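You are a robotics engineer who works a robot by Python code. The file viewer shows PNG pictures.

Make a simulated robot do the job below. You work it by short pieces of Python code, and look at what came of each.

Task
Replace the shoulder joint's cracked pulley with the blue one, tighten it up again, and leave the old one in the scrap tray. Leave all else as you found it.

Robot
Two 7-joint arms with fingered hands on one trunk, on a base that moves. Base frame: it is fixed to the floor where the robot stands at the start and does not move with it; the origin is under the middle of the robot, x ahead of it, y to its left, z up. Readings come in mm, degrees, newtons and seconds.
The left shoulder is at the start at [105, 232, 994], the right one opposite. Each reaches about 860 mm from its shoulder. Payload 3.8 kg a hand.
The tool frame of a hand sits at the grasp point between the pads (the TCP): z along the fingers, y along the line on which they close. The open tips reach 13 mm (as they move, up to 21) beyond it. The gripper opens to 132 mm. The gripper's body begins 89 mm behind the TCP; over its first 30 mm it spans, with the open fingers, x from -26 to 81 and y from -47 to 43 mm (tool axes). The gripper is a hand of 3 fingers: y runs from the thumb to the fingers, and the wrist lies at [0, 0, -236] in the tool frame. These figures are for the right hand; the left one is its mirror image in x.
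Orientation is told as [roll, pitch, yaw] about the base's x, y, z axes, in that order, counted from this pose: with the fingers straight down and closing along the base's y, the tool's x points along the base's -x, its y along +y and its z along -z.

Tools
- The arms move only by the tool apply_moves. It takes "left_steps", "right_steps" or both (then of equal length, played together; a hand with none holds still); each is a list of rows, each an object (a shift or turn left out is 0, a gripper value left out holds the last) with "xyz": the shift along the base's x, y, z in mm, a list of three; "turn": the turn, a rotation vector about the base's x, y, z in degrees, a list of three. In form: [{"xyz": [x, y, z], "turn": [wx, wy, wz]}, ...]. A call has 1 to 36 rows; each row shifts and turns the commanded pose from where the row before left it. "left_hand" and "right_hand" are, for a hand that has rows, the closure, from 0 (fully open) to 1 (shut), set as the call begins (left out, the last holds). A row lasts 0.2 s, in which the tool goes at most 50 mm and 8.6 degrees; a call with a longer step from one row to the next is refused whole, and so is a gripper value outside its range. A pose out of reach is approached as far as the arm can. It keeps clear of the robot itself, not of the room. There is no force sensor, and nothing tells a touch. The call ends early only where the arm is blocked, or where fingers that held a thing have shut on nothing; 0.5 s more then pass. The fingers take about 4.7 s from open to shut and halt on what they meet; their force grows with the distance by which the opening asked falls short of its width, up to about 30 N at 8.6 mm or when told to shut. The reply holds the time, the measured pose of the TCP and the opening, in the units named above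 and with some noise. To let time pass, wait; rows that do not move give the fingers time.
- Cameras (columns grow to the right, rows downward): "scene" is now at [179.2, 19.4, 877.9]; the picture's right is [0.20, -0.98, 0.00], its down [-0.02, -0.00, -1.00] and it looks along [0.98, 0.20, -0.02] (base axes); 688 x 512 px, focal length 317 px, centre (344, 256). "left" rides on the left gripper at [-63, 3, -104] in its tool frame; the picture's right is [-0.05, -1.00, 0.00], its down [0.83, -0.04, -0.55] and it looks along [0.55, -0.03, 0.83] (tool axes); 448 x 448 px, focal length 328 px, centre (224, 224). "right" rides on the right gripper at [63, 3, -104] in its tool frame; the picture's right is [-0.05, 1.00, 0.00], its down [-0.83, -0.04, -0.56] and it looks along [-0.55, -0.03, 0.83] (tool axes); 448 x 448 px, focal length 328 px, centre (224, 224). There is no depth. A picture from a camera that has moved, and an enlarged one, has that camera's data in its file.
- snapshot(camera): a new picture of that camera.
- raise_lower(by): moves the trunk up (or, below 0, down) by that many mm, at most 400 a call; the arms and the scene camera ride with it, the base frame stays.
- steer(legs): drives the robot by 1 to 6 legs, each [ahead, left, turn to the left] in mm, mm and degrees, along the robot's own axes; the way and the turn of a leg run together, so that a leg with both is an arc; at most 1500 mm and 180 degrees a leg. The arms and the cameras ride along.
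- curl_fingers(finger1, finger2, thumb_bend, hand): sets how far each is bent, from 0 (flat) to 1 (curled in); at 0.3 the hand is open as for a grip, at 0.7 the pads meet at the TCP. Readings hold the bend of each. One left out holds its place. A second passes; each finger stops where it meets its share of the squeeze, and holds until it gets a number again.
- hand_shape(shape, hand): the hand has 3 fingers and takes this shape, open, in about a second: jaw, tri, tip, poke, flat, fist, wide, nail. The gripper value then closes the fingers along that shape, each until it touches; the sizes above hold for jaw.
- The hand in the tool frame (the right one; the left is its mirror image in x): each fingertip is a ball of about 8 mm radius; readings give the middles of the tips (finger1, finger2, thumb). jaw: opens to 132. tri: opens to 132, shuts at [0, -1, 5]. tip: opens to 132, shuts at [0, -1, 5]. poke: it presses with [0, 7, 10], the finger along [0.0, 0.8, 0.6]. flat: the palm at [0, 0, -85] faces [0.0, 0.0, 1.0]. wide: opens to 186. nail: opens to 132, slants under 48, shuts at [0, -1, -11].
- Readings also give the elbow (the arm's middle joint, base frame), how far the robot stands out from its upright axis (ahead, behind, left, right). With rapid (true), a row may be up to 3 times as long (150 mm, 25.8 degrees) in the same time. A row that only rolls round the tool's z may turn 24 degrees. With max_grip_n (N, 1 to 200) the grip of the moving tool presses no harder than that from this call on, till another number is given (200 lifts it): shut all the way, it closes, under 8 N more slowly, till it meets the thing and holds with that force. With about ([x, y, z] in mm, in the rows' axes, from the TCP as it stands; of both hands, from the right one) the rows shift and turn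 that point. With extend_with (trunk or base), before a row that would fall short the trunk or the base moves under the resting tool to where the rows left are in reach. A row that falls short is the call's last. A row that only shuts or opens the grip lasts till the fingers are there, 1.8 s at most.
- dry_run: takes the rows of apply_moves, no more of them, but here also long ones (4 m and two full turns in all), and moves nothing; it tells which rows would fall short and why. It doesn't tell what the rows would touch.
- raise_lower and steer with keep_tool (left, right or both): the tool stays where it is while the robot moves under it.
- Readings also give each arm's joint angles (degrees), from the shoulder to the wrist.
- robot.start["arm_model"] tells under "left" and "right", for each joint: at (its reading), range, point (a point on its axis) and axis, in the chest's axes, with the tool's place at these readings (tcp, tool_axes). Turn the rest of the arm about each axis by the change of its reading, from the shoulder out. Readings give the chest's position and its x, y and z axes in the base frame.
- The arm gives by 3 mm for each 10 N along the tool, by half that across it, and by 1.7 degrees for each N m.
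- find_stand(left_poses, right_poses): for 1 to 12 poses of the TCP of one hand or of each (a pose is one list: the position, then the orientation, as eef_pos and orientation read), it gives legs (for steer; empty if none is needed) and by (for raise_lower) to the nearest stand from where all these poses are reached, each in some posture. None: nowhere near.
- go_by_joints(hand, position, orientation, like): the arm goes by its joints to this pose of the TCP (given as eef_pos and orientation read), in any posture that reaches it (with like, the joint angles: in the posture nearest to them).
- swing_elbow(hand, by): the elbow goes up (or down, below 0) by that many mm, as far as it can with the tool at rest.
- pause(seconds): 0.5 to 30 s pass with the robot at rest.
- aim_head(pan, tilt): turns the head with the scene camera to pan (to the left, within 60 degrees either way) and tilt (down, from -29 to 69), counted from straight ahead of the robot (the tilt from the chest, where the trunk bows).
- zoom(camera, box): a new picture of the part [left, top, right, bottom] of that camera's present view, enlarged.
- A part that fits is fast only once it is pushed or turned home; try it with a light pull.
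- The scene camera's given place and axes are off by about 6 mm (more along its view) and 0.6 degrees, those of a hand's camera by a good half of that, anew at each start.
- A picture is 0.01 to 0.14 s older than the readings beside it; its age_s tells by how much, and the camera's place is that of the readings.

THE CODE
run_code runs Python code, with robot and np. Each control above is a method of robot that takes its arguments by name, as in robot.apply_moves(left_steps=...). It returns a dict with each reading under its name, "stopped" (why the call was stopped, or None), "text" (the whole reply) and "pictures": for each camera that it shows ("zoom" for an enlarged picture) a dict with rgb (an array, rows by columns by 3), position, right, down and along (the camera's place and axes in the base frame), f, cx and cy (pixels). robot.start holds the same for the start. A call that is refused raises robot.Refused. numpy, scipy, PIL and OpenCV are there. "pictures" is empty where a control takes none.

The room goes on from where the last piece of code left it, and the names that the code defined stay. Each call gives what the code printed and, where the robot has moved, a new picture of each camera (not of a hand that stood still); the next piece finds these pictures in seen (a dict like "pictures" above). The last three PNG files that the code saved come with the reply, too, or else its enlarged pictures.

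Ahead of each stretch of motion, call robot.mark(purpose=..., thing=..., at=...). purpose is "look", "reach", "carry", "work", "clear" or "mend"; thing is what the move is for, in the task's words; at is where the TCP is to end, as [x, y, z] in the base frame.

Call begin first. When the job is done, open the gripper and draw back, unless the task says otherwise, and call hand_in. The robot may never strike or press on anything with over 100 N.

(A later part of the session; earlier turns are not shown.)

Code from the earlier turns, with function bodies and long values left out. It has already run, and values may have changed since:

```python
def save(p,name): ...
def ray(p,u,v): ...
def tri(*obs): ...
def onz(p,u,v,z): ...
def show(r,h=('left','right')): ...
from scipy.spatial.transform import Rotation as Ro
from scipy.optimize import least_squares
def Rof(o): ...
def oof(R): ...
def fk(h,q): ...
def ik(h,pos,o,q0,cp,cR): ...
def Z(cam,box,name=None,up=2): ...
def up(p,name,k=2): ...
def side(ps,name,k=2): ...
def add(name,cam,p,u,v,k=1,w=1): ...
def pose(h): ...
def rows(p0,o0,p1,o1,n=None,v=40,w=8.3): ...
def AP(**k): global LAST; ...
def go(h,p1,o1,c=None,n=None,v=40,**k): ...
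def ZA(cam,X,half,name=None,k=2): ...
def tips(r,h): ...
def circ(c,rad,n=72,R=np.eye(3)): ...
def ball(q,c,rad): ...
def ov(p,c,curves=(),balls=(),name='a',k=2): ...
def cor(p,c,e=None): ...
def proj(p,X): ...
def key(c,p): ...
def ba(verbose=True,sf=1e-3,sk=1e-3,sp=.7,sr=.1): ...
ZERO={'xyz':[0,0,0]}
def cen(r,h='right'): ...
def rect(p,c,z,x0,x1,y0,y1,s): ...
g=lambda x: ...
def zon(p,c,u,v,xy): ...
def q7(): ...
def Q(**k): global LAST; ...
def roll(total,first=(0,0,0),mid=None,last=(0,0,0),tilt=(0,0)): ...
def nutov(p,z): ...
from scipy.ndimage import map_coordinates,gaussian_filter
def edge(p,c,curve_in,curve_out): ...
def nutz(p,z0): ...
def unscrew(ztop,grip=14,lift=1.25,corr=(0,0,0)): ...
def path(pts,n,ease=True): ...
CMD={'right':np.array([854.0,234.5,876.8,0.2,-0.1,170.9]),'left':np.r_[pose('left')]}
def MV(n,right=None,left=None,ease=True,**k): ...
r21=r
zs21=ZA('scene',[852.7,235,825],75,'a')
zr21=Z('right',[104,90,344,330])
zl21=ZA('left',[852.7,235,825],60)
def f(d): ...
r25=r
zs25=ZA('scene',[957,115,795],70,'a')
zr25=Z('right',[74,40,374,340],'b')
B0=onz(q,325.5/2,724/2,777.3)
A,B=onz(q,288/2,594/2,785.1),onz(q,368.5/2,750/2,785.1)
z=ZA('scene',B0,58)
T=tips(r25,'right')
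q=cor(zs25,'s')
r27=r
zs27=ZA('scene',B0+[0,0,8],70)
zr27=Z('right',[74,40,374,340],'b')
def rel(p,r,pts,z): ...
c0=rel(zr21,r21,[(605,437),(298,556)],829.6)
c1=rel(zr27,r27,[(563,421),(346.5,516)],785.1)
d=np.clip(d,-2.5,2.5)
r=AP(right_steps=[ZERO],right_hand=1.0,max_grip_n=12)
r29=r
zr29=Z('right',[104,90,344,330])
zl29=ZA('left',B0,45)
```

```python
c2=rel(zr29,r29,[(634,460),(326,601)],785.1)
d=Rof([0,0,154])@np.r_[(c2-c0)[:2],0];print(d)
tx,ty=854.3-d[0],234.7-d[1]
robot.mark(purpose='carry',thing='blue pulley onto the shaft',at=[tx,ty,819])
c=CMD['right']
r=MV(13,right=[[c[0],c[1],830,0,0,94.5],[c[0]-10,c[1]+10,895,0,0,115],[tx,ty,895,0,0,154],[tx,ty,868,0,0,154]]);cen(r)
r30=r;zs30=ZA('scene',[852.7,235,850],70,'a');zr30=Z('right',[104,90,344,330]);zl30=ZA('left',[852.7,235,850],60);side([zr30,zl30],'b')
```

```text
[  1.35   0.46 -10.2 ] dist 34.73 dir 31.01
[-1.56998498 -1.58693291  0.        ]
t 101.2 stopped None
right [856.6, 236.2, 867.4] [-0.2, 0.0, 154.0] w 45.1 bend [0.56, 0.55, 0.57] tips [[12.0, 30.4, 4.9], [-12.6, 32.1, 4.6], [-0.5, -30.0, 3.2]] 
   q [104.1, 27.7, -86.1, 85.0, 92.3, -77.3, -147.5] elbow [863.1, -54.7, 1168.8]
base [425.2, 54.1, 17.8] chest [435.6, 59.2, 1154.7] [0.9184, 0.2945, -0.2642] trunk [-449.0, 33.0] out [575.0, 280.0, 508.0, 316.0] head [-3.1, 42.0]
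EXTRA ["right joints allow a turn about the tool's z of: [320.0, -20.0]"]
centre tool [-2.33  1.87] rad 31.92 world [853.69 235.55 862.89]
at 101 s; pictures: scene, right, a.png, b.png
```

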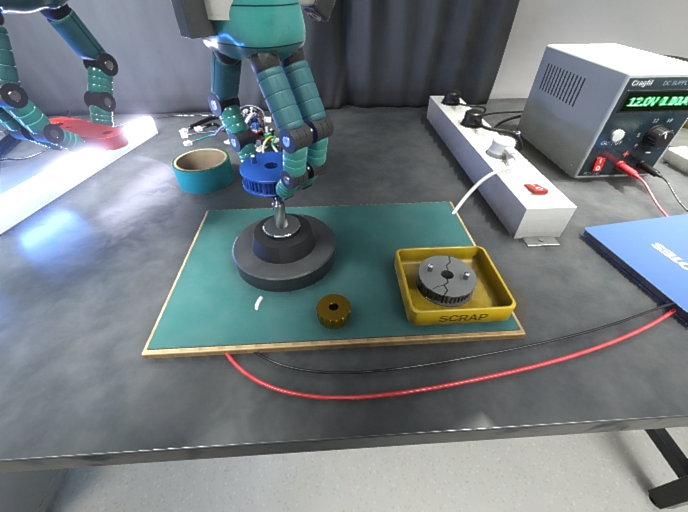

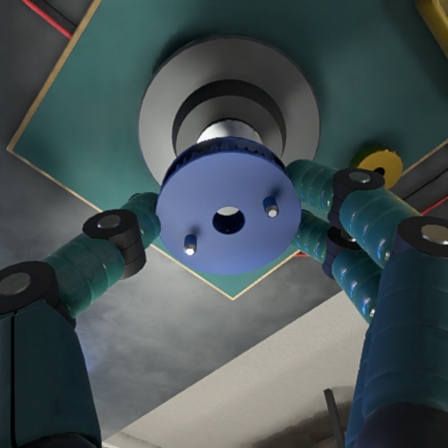

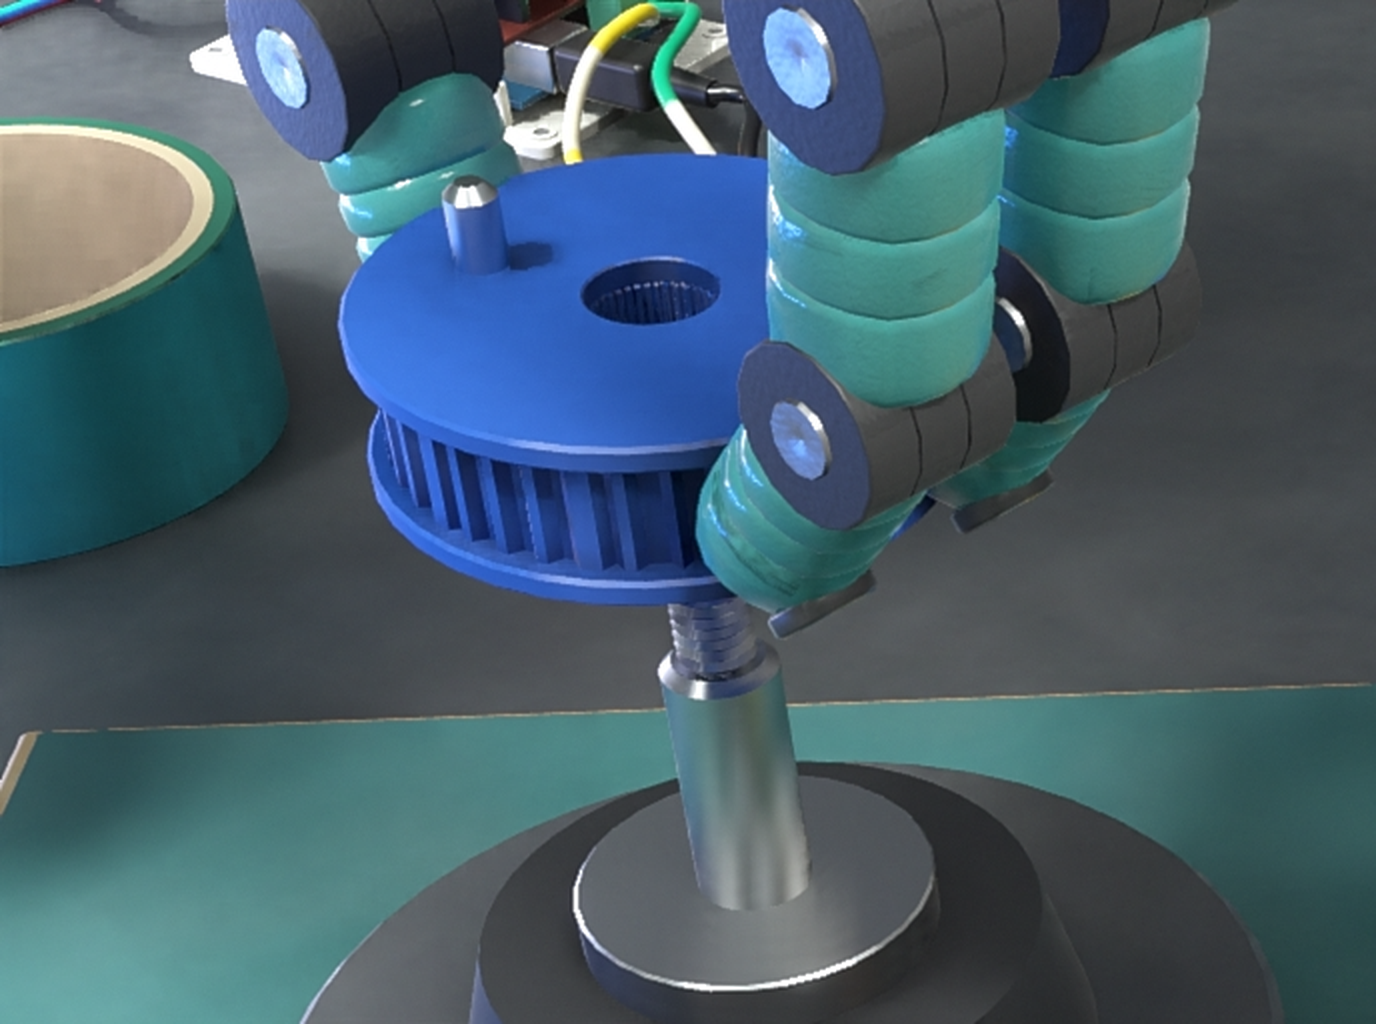

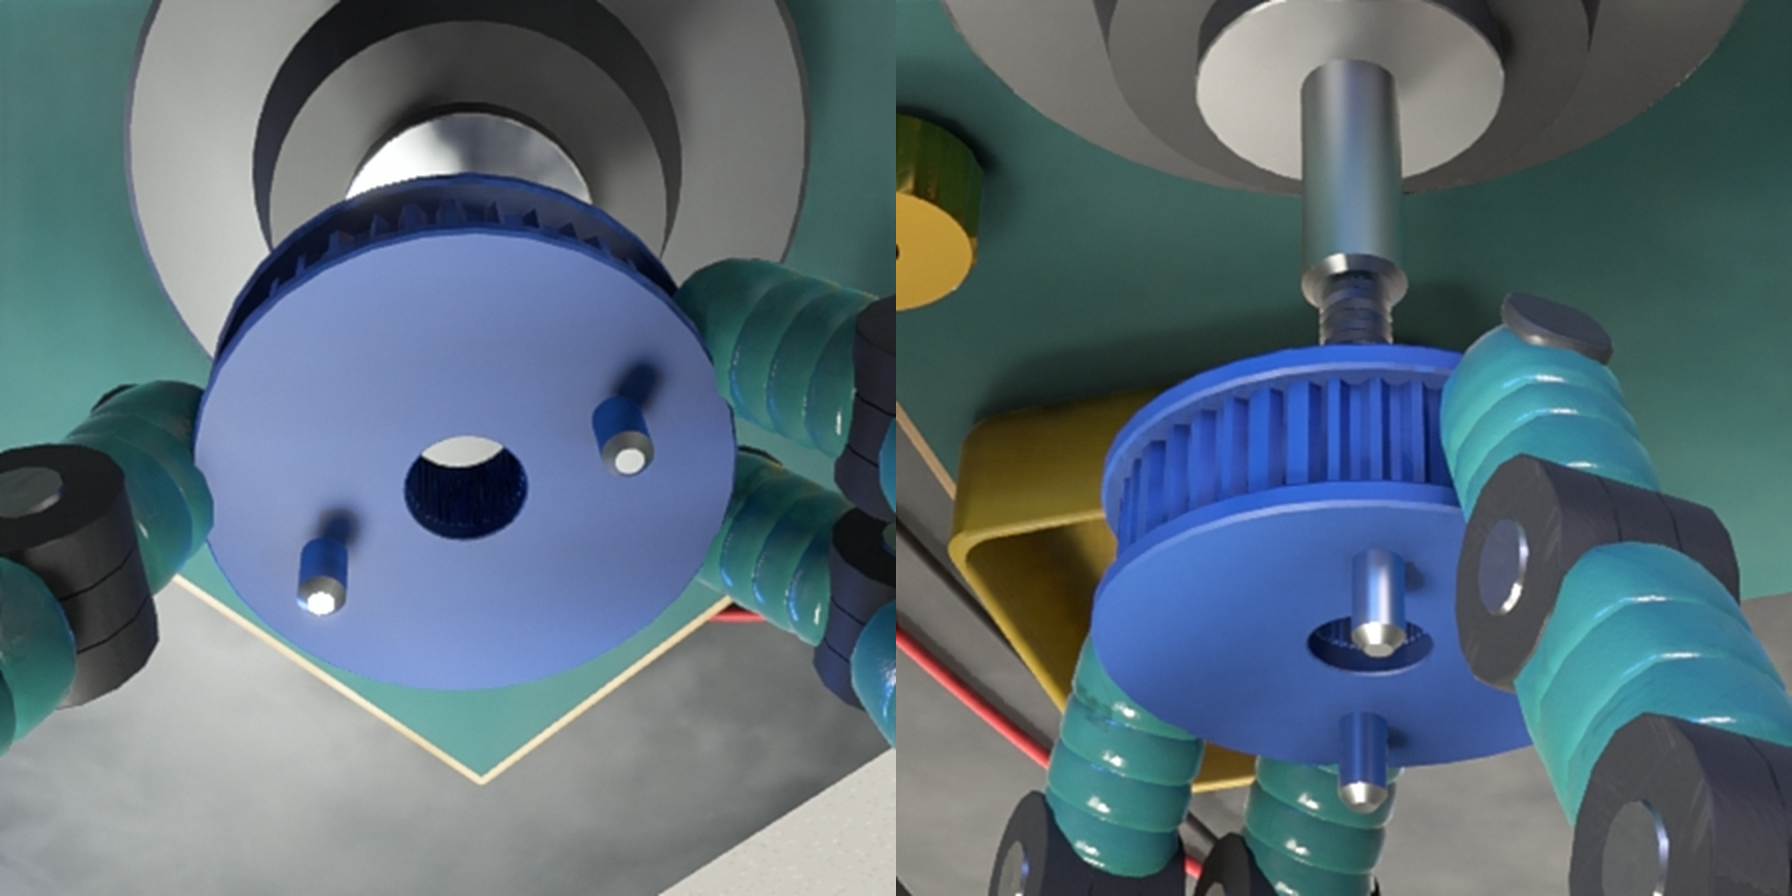

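```python
print('stud',tri((cor(zs21,'s'),658/2,324/2),(cor(zl21,'l'),462/2,625/2)))
qs,ql=cor(zs30,'s'),cor(zl30,'l')
print('bore',tri((qs,650.5/2,290/2),(ql,475/2,645/2)),'pin',tri((qs,468/2,181/2),(ql,484/2,648/2)))
print('collar',tri((qs,754/2,876/2),(ql,454.5/2,89/2)),'shoulder',tri((qs,719.5/2,668/2),(ql,458.5/2,283/2)))
def fitcirc(views,curves,x0,it=4,rng=(6,4,3,2)):
    """views: list of (pic,cam); curves(x)-> list per view of (N,3) arrays; snaps to edges"""
    x=np.array(x0,float)
    G=[gaussian_filter(p['rgb'].astype(float),(.8,.8,0)) for p,c in views];Qs=[cor(p,c) for p,c in views]
    for k in range(it):
        tg=[]
        for g,q,cs in zip(G,Qs,curves(x)):
            for cu in cs:
                uv=proj(q,cu);t=np.gradient(uv,axis=0);n=np.c_[-t[:,1],t[:,0]];n/=np.linalg.norm(n,axis=1)[:,None]
                s=np.arange(-rng[k],rng[k]+.01,.25);P=uv[:,None]+n[:,None]*s[None,:,None]-.5
                v=np.stack([map_coordinates(g[...,j],[P[...,1],P[...,0]],order=1) for j in range(3)],-1)
                e=np.linalg.norm(v[:,4:]-v[:,:-4],axis=2);i=e.argmax(1);w=np.clip(e.max(1)/8,0,1)
                tg.append((uv+n*s[2:-2][i][:,None],n,w))
        def f(x):
            o=[];j=0
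            for q,cs in zip(Qs,curves(x)):
                for cu in cs:
                    u,n,w=tg[j];j+=1;o.append(((proj(q,cu)-u)*n).sum(1)*w)
            return np.concatenate(o)
        s=least_squares(f,x,loss='cauchy',f_scale=.5);x=s.x
    return x,np.median(abs(s.fun))
def arc(c,rad,a0,a1,R=np.eye(3),n=40):
    a=np.radians(np.linspace(a0,a1,n));return np.array(c)+rad*np.c_[np.cos(a),np.sin(a),0*a]@R.T
def pc(x):
    R_=Ro.from_rotvec(np.radians([x[3],x[4],0])).as_matrix();c=x[:3];b=c-16*R_[:,2]
    return [[arc(c,27.8,10,45,R_),arc(c,27.8,85,120,R_),arc(b,27.8,135,210,R_),arc(c,6.3,0,360,R_)],
            [arc(c,27.8,190,310,R_),arc(b,27.8,75,165,R_),arc(c,6.3,170,370,R_)]]
X0=tri((qs,650.5/2,290/2),(ql,475/2,645/2))[0]
x,e=fitcirc([(zs30,'s'),(zl30,'l')],pc,np.r_[X0,0,0]);print(x.round(2),e)
ov(zs30,'s',pc(x)[0],name='a');ov(zl30,'l',pc(x)[1],name='b')
A,B=onz(ql,484/2,648/2,x[2]+8),onz(ql,467/2,802/2,x[2]+8);print(A,B,np.degrees(np.arctan2(*(A-B)[1::-1])))
rel(zr30,r30,[(629.5,461),(321,602)],867.4+10.2)
```

```text
stud (array([854. , 235.5, 847.4]), array([0.2, 0.2]))
bore (array([855.2, 236.6, 871.4]), array([0.1, 0.1])) pin (array([855.2, 253.3, 880.1]), array([0.1, 0.1]))
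collar (array([854.6, 235.9, 804.5]), array([0.1, 0.1])) shoulder (array([854.5, 235.8, 830.8]), array([0.1, 0.1]))
[855.19 236.61 871.41   2.57  -0.97] 0.48442425690266744
[855.23459375 252.16131643 879.41112035] [854.69179957 221.93689495 879.41112035] 88.97114746164297
[ -0.23   1.33 -10.2 ] dist 34.82 dir 90.65
at 101 s; pictures: a.png, b.png
```

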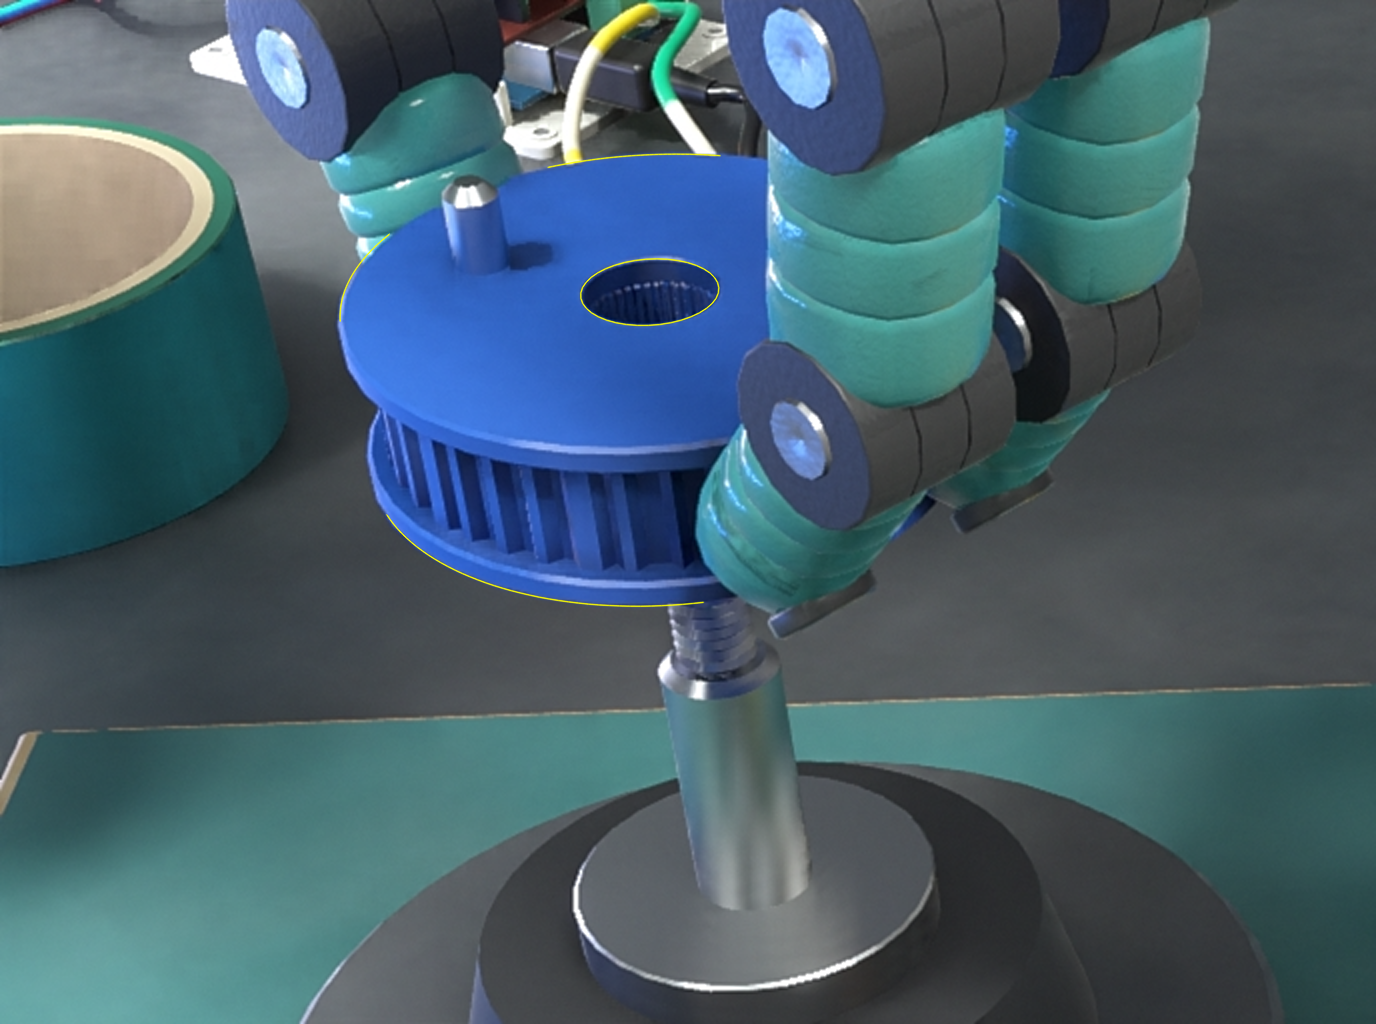

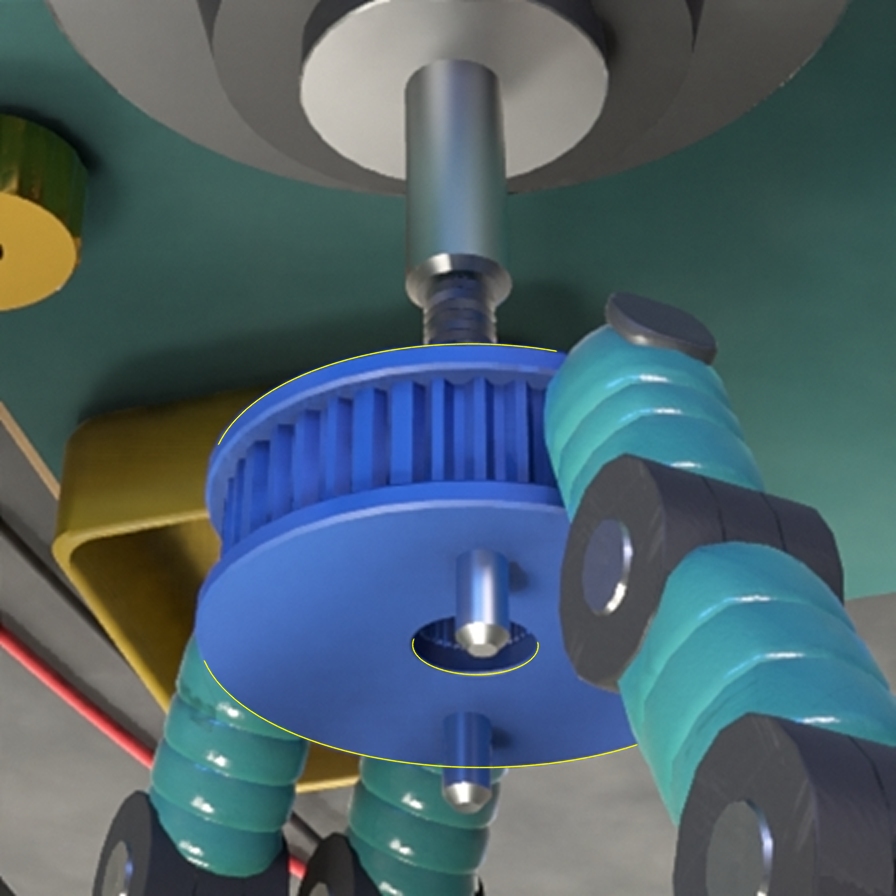

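```python
c=CMD['right'].copy();t=[c[0]-.6,c[1]-1.1]
r=MV(5,right=[[t[0],t[1],863,-2.1,.9,152],[t[0],t[1],858,-2.1,.9,152],[t[0],t[1],847.5,-2.1,.9,152]])
r31=r;zs31=ZA('scene',[852.7,235,835],70);zr31=Z('right',[144,140,314,310]);zl31=ZA('left',[852.7,235,835],60)
x,e=fitcirc([(zs31,'s'),(zl31,'l')],pc,[854.4,235.7,r['right_eef_pos'][2]+4,0,0],rng=(8,5,3,2));print(x.round(2),e)
ov(zs31,'s',pc(x)[0],name='a');side([zr31,zl31],'b')
```

```text
t 102.5 stopped None
right [855.4, 235.4, 848.5] [-1.7, 0.9, 152.2] w 45.1 bend [0.56, 0.55, 0.57] tips [[12.0, 30.4, 4.9], [-12.6, 32.1, 4.6], [-0.5, -30.0, 3.2]] 
   q [103.5, 27.7, -88.7, 86.9, 89.6, -73.7, -143.4] elbow [857.4, -59.0, 1163.4]
base [425.1, 54.1, 17.8] chest [435.6, 59.3, 1154.5] [0.9183, 0.2945, -0.2647] trunk [-449.0, 33.0] out [575.0, 280.0, 508.0, 317.0] head [-3.1, 42.0]
EXTRA ["right joints allow a turn about the tool's z of: [310.0, -20.0]"]
[853.56 235.59 851.47   3.49  -2.74] 0.3396945574952438
at 103 s; pictures: scene, right, a.png, b.png
```

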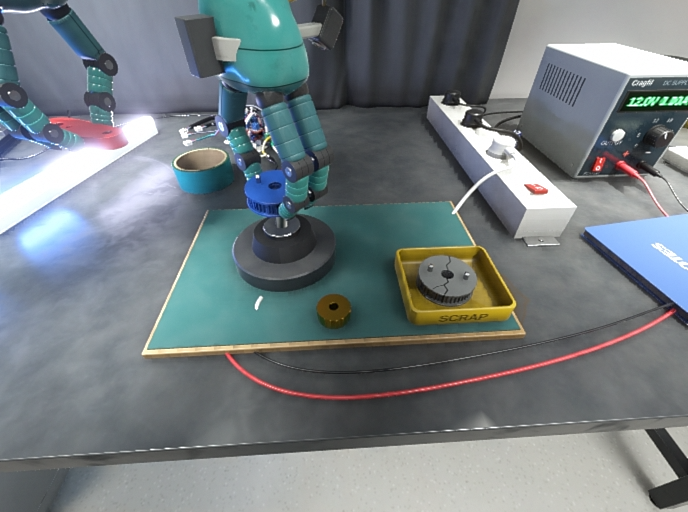

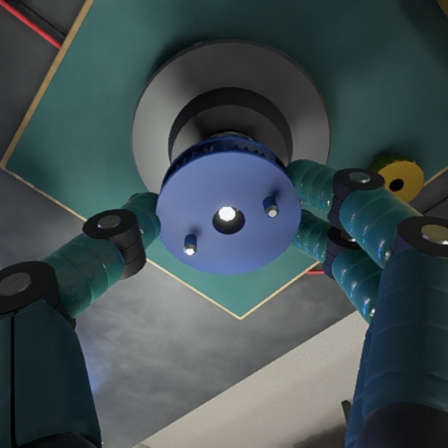

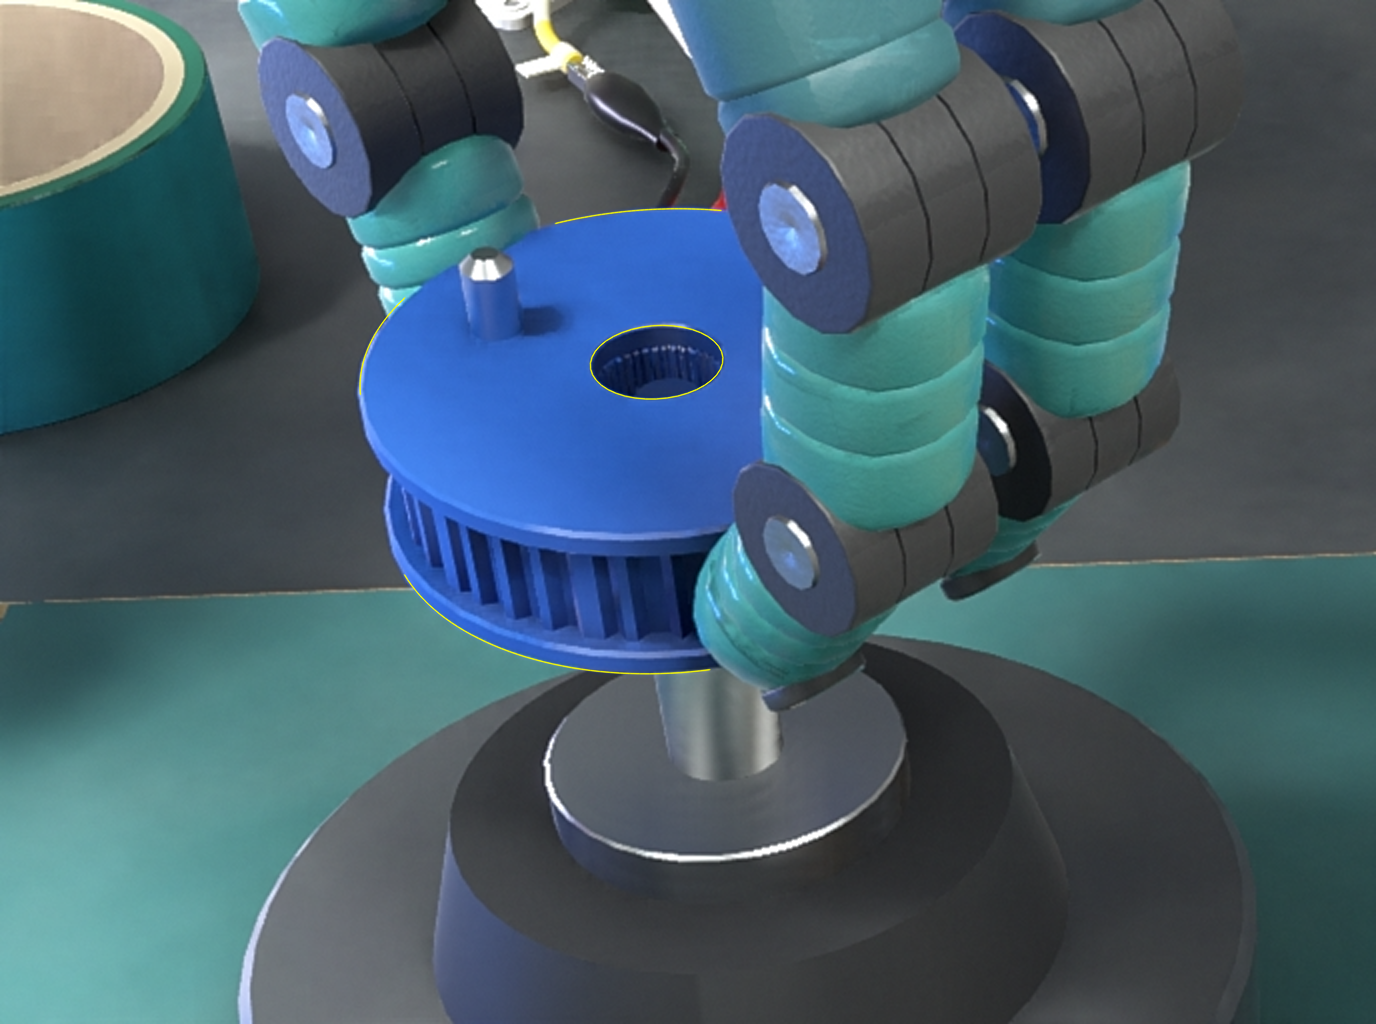

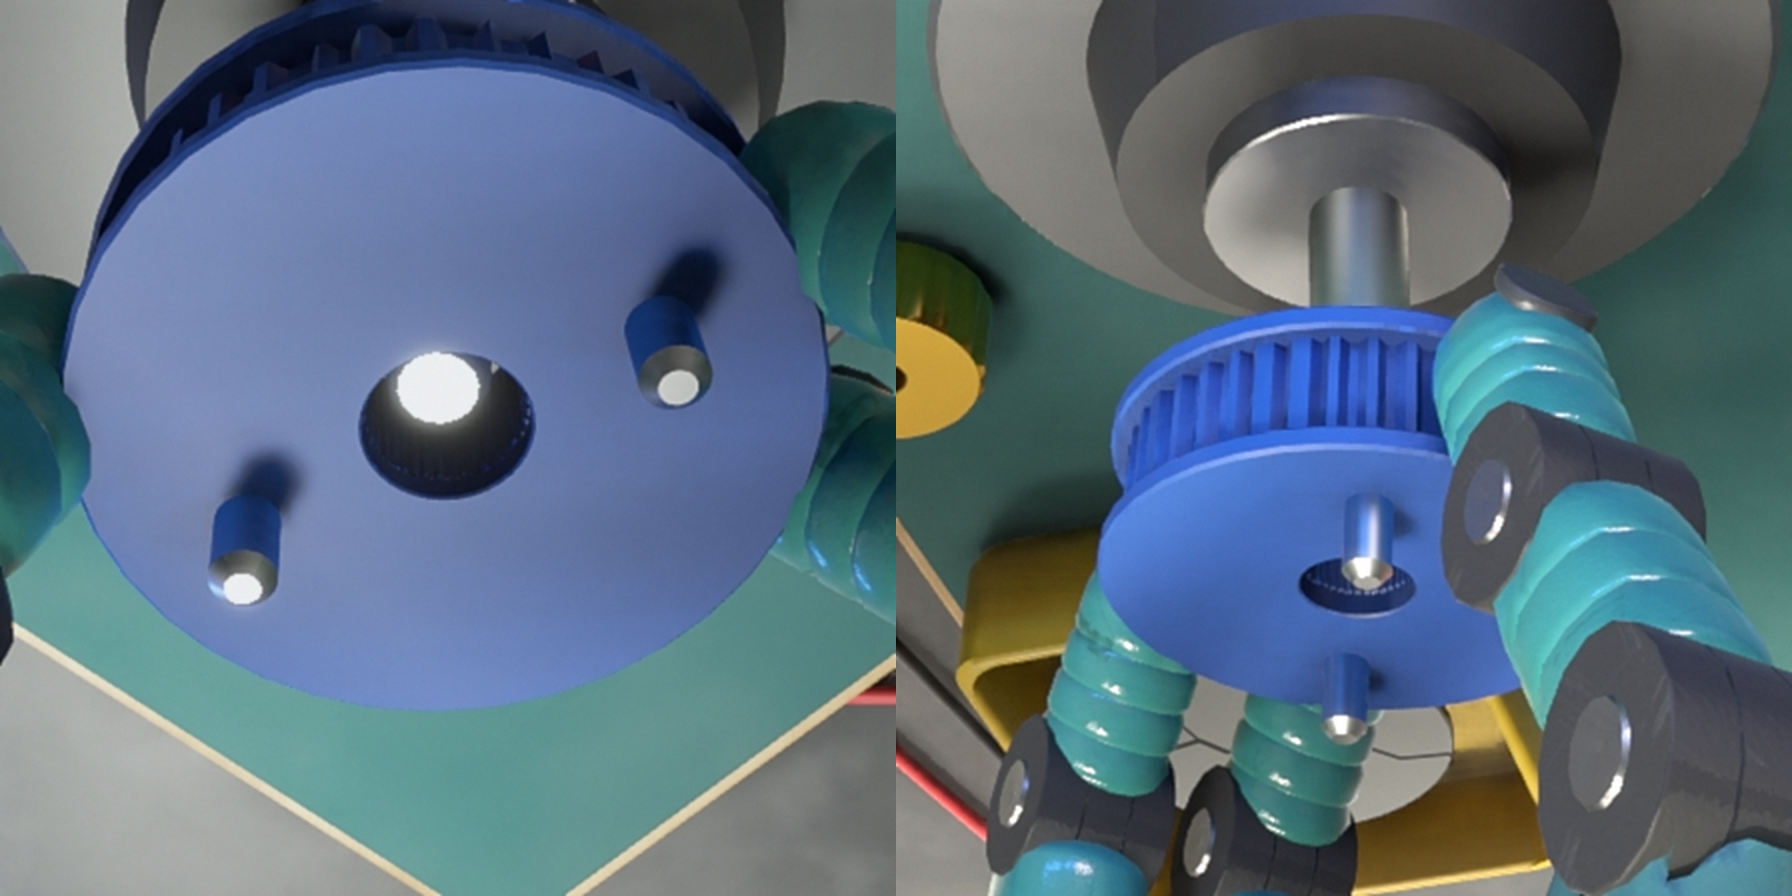

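```python
def REL(h,rs,**k):
    r=AP(**{h+'_steps':[{'xyz':list(map(float,a[:3])),'turn':list(map(float,a[3:6])) if len(a)>3 else [0,0,0]} for a in rs]},**k)
    R_=Rof(CMD[h][3:]);y0=CMD[h][5]
    for a in rs:
        CMD[h][:3]+=a[:3]
        if len(a)>3:R_=Ro.from_rotvec(a[3:6],degrees=True).as_matrix()@R_;y0+=a[5]
    o=oof(R_);o[2]+=360*round((y0-o[2])/360);CMD[h][3:]=o;print('cmd',CMD[h].round(2))
    return r
r=REL('right',[[.3,0,-.5,-1.7,1.3,0],[.3,0,-1,-1.6,1.3,0],[0,0,-2.5],[0,0,-3],[0,0,-3]])
r32=r;zs32=ZA('scene',[852.7,235,835],70);zr32=Z('right',[144,140,314,310]);zl32=ZA('left',[852.7,235,835],60)
x,e=fitcirc([(zs32,'s'),(zl32,'l')],lambda x:[c[:-1] for c in pc(x)],[854.2,235.7,r['right_eef_pos'][2]+3.5,0,0],rng=(8,5,3,2));print(x.round(2),e)
ov(zs32,'s',pc(x)[0],name='a');side([zr32,zl32],'b')
```

```text
t 103.8 stopped None
right [855.8, 235.2, 836.7] [2.1, 0.1, 152.2] w 45.1 bend [0.56, 0.55, 0.57] tips [[12.0, 30.4, 4.9], [-12.6, 32.1, 4.6], [-0.5, -30.0, 3.2]] 
   q [102.6, 24.9, -88.7, 81.0, 92.4, -76.3, -147.4] elbow [855.4, -45.6, 1152.5]
base [425.1, 54.1, 17.8] chest [435.7, 59.3, 1154.5] [0.9182, 0.2945, -0.2649] trunk [-449.0, 33.0] out [575.0, 280.0, 508.0, 311.0] head [-3.1, 42.0]
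EXTRA ["right joints allow a turn about the tool's z of: [320.0, -20.0]"]
cmd [855.87 235.19 837.5    2.03   0.15 152.04]
[854.87 236.05 840.62   0.39  -0.22] 0.2515410449123221
at 104 s; pictures: scene, right, a.png, b.png
```

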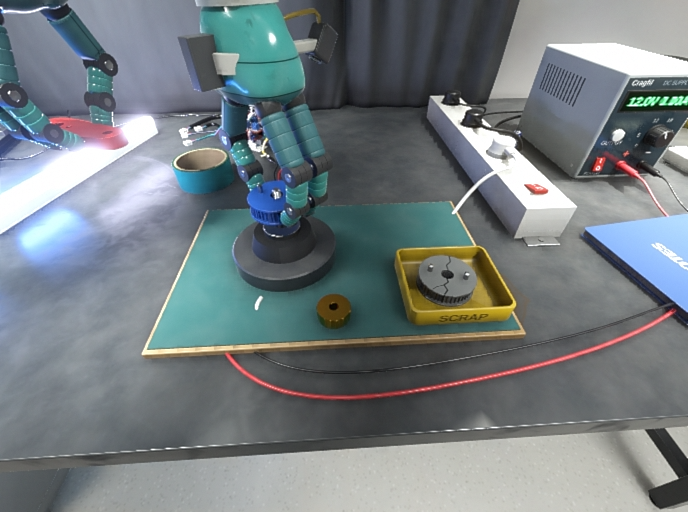

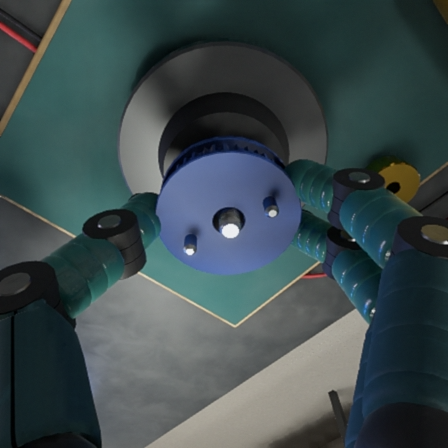

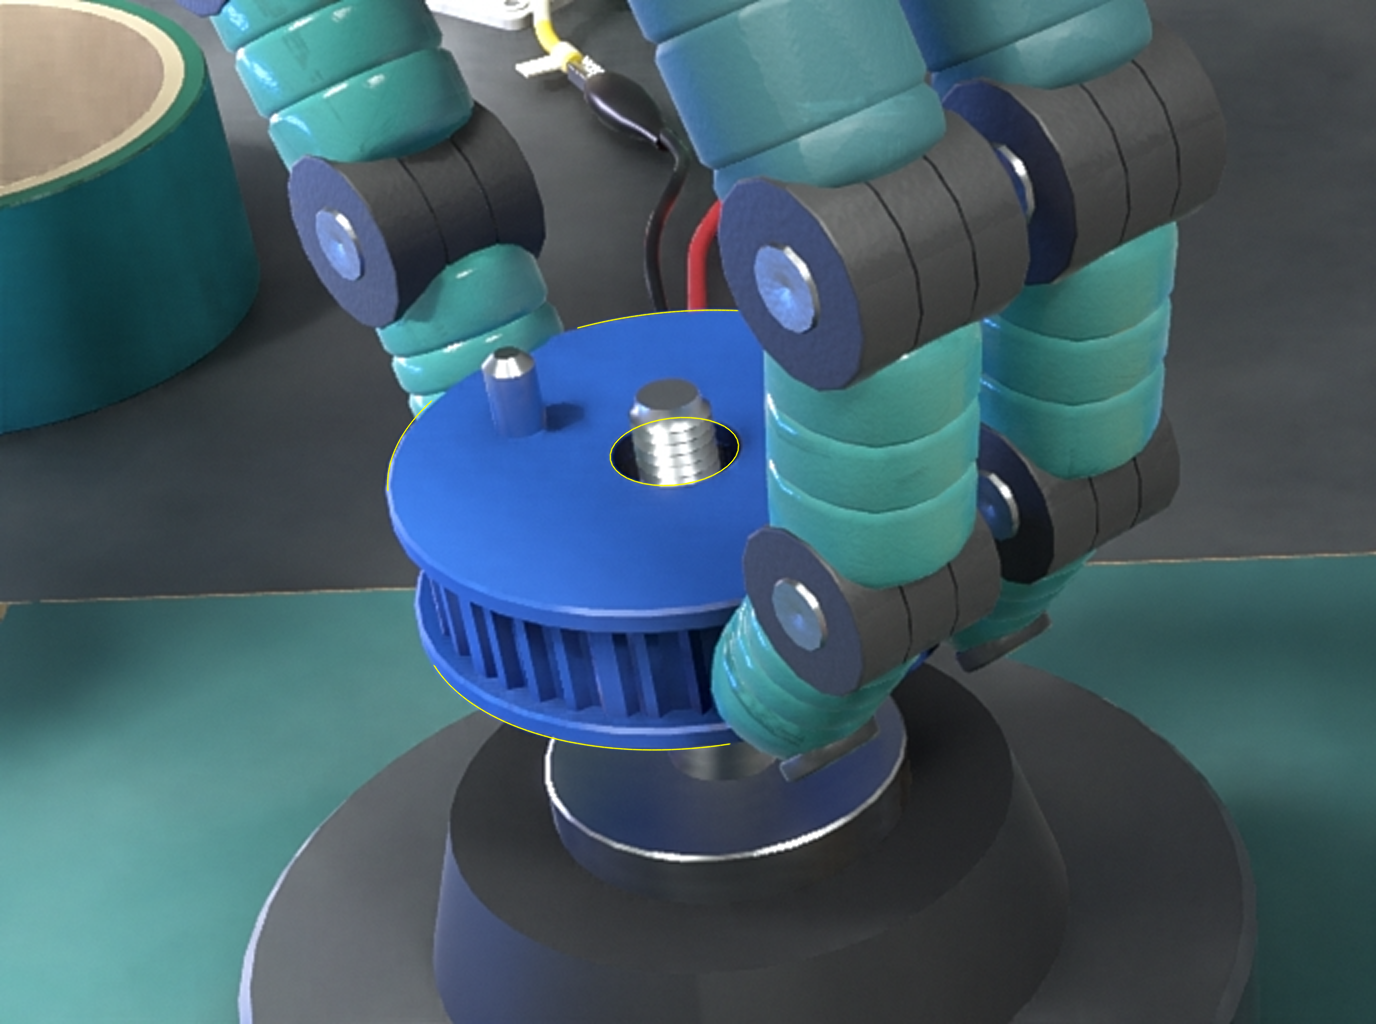

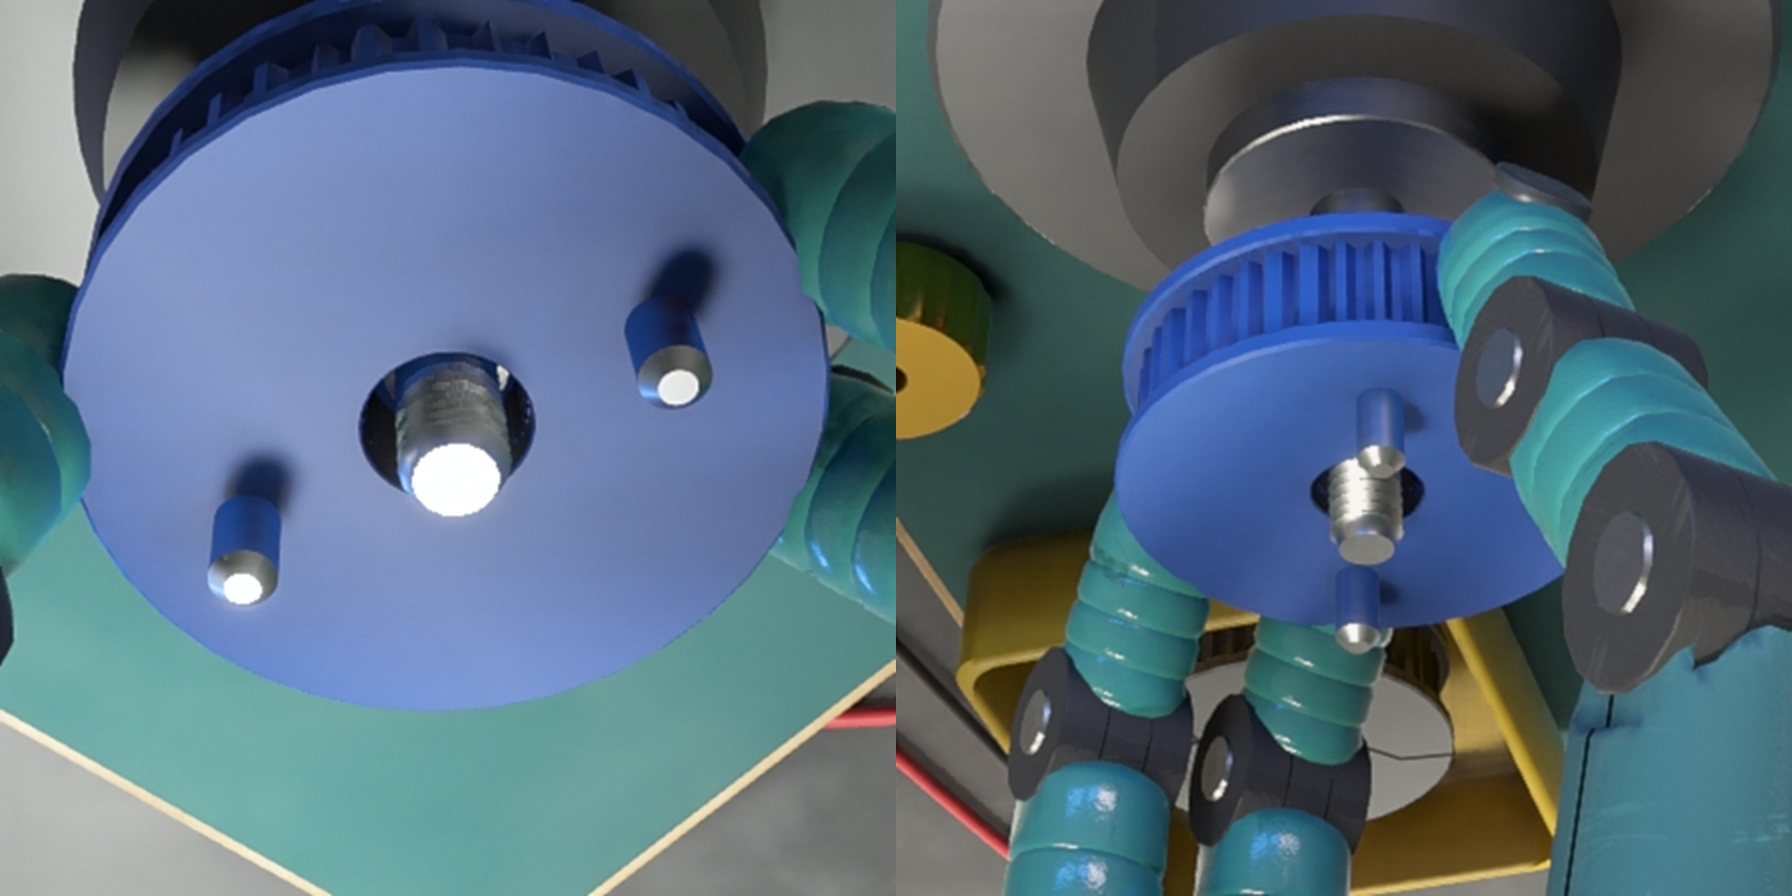

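```python
ql=cor(zl32,'l');A,B=onz(ql,486/2,465/2,848.6),onz(ql,461/2,643/2,848.6);print(A,B,np.degrees(np.arctan2(*(A-B)[1::-1])))
rel(zr32,r32,[(678,385),(242,588)],836.7+10.2)
r=REL('right',[[-.2,-.15,-4],[-.2,-.15,-5],[0,0,-5],[0,0,-4],[0,0,-2.5],[0,0,-1.5]])
r33=r;zs33=ZA('scene',[852.7,235,825],75);zr33=Z('right',[104,90,344,330]);zl33=ZA('left',[852.7,235,825],60)
x,e=fitcirc([(zs33,'s'),(zl33,'l')],lambda x:[c[:-1] for c in pc(x)],[854.2,235.7,820.7,0,0],rng=(6,4,3,2));print(x.round(2),e)
x0,e=fitcirc([(zs21,'s'),(zl21,'l')],lambda x:[c[:-1] for c in pc(x)],[854.2,235.7,820.7,0,0],rng=(6,4,3,2));print('old',x0.round(2),e)
ov(zs33,'s',pc(x0)[0],name='a');side([zr33,zl33],'b')
```

```text
[855.51934845 253.92640364 848.6       ] [854.00898547 219.85732284 848.6       ] 87.46160456654518
[  0.22  -0.35 -10.22] dist 34.64 dir 88.01
t 105.3 stopped None
right [855.5, 235.2, 816.8] [2.1, 0.1, 152.2] w 45.0 bend [0.56, 0.56, 0.57] tips [[12.0, 30.4, 4.9], [-11.8, 31.7, 4.2], [0.8, -30.7, 3.7]] 
   q [100.7, 23.9, -89.5, 79.8, 90.8, -74.9, -147.7] elbow [852.4, -42.1, 1137.8]
base [425.1, 54.1, 17.8] chest [435.4, 59.2, 1154.6] [0.9184, 0.2945, -0.2643] trunk [-449.0, 33.0] out [574.0, 280.0, 508.0, 311.0] head [-3.1, 42.0]
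EXTRA ["right joints allow a turn about the tool's z of: [320.0, -20.0]"]
cmd [855.47 234.89 815.5    2.03   0.15 152.04]
[854.94 235.88 820.56   0.12   0.02] 0.2525223914907587
old [854.03 235.35 821.72  -0.49   1.29] 0.27115282462887697
at 105 s; pictures: scene, right, a.png, b.png
```

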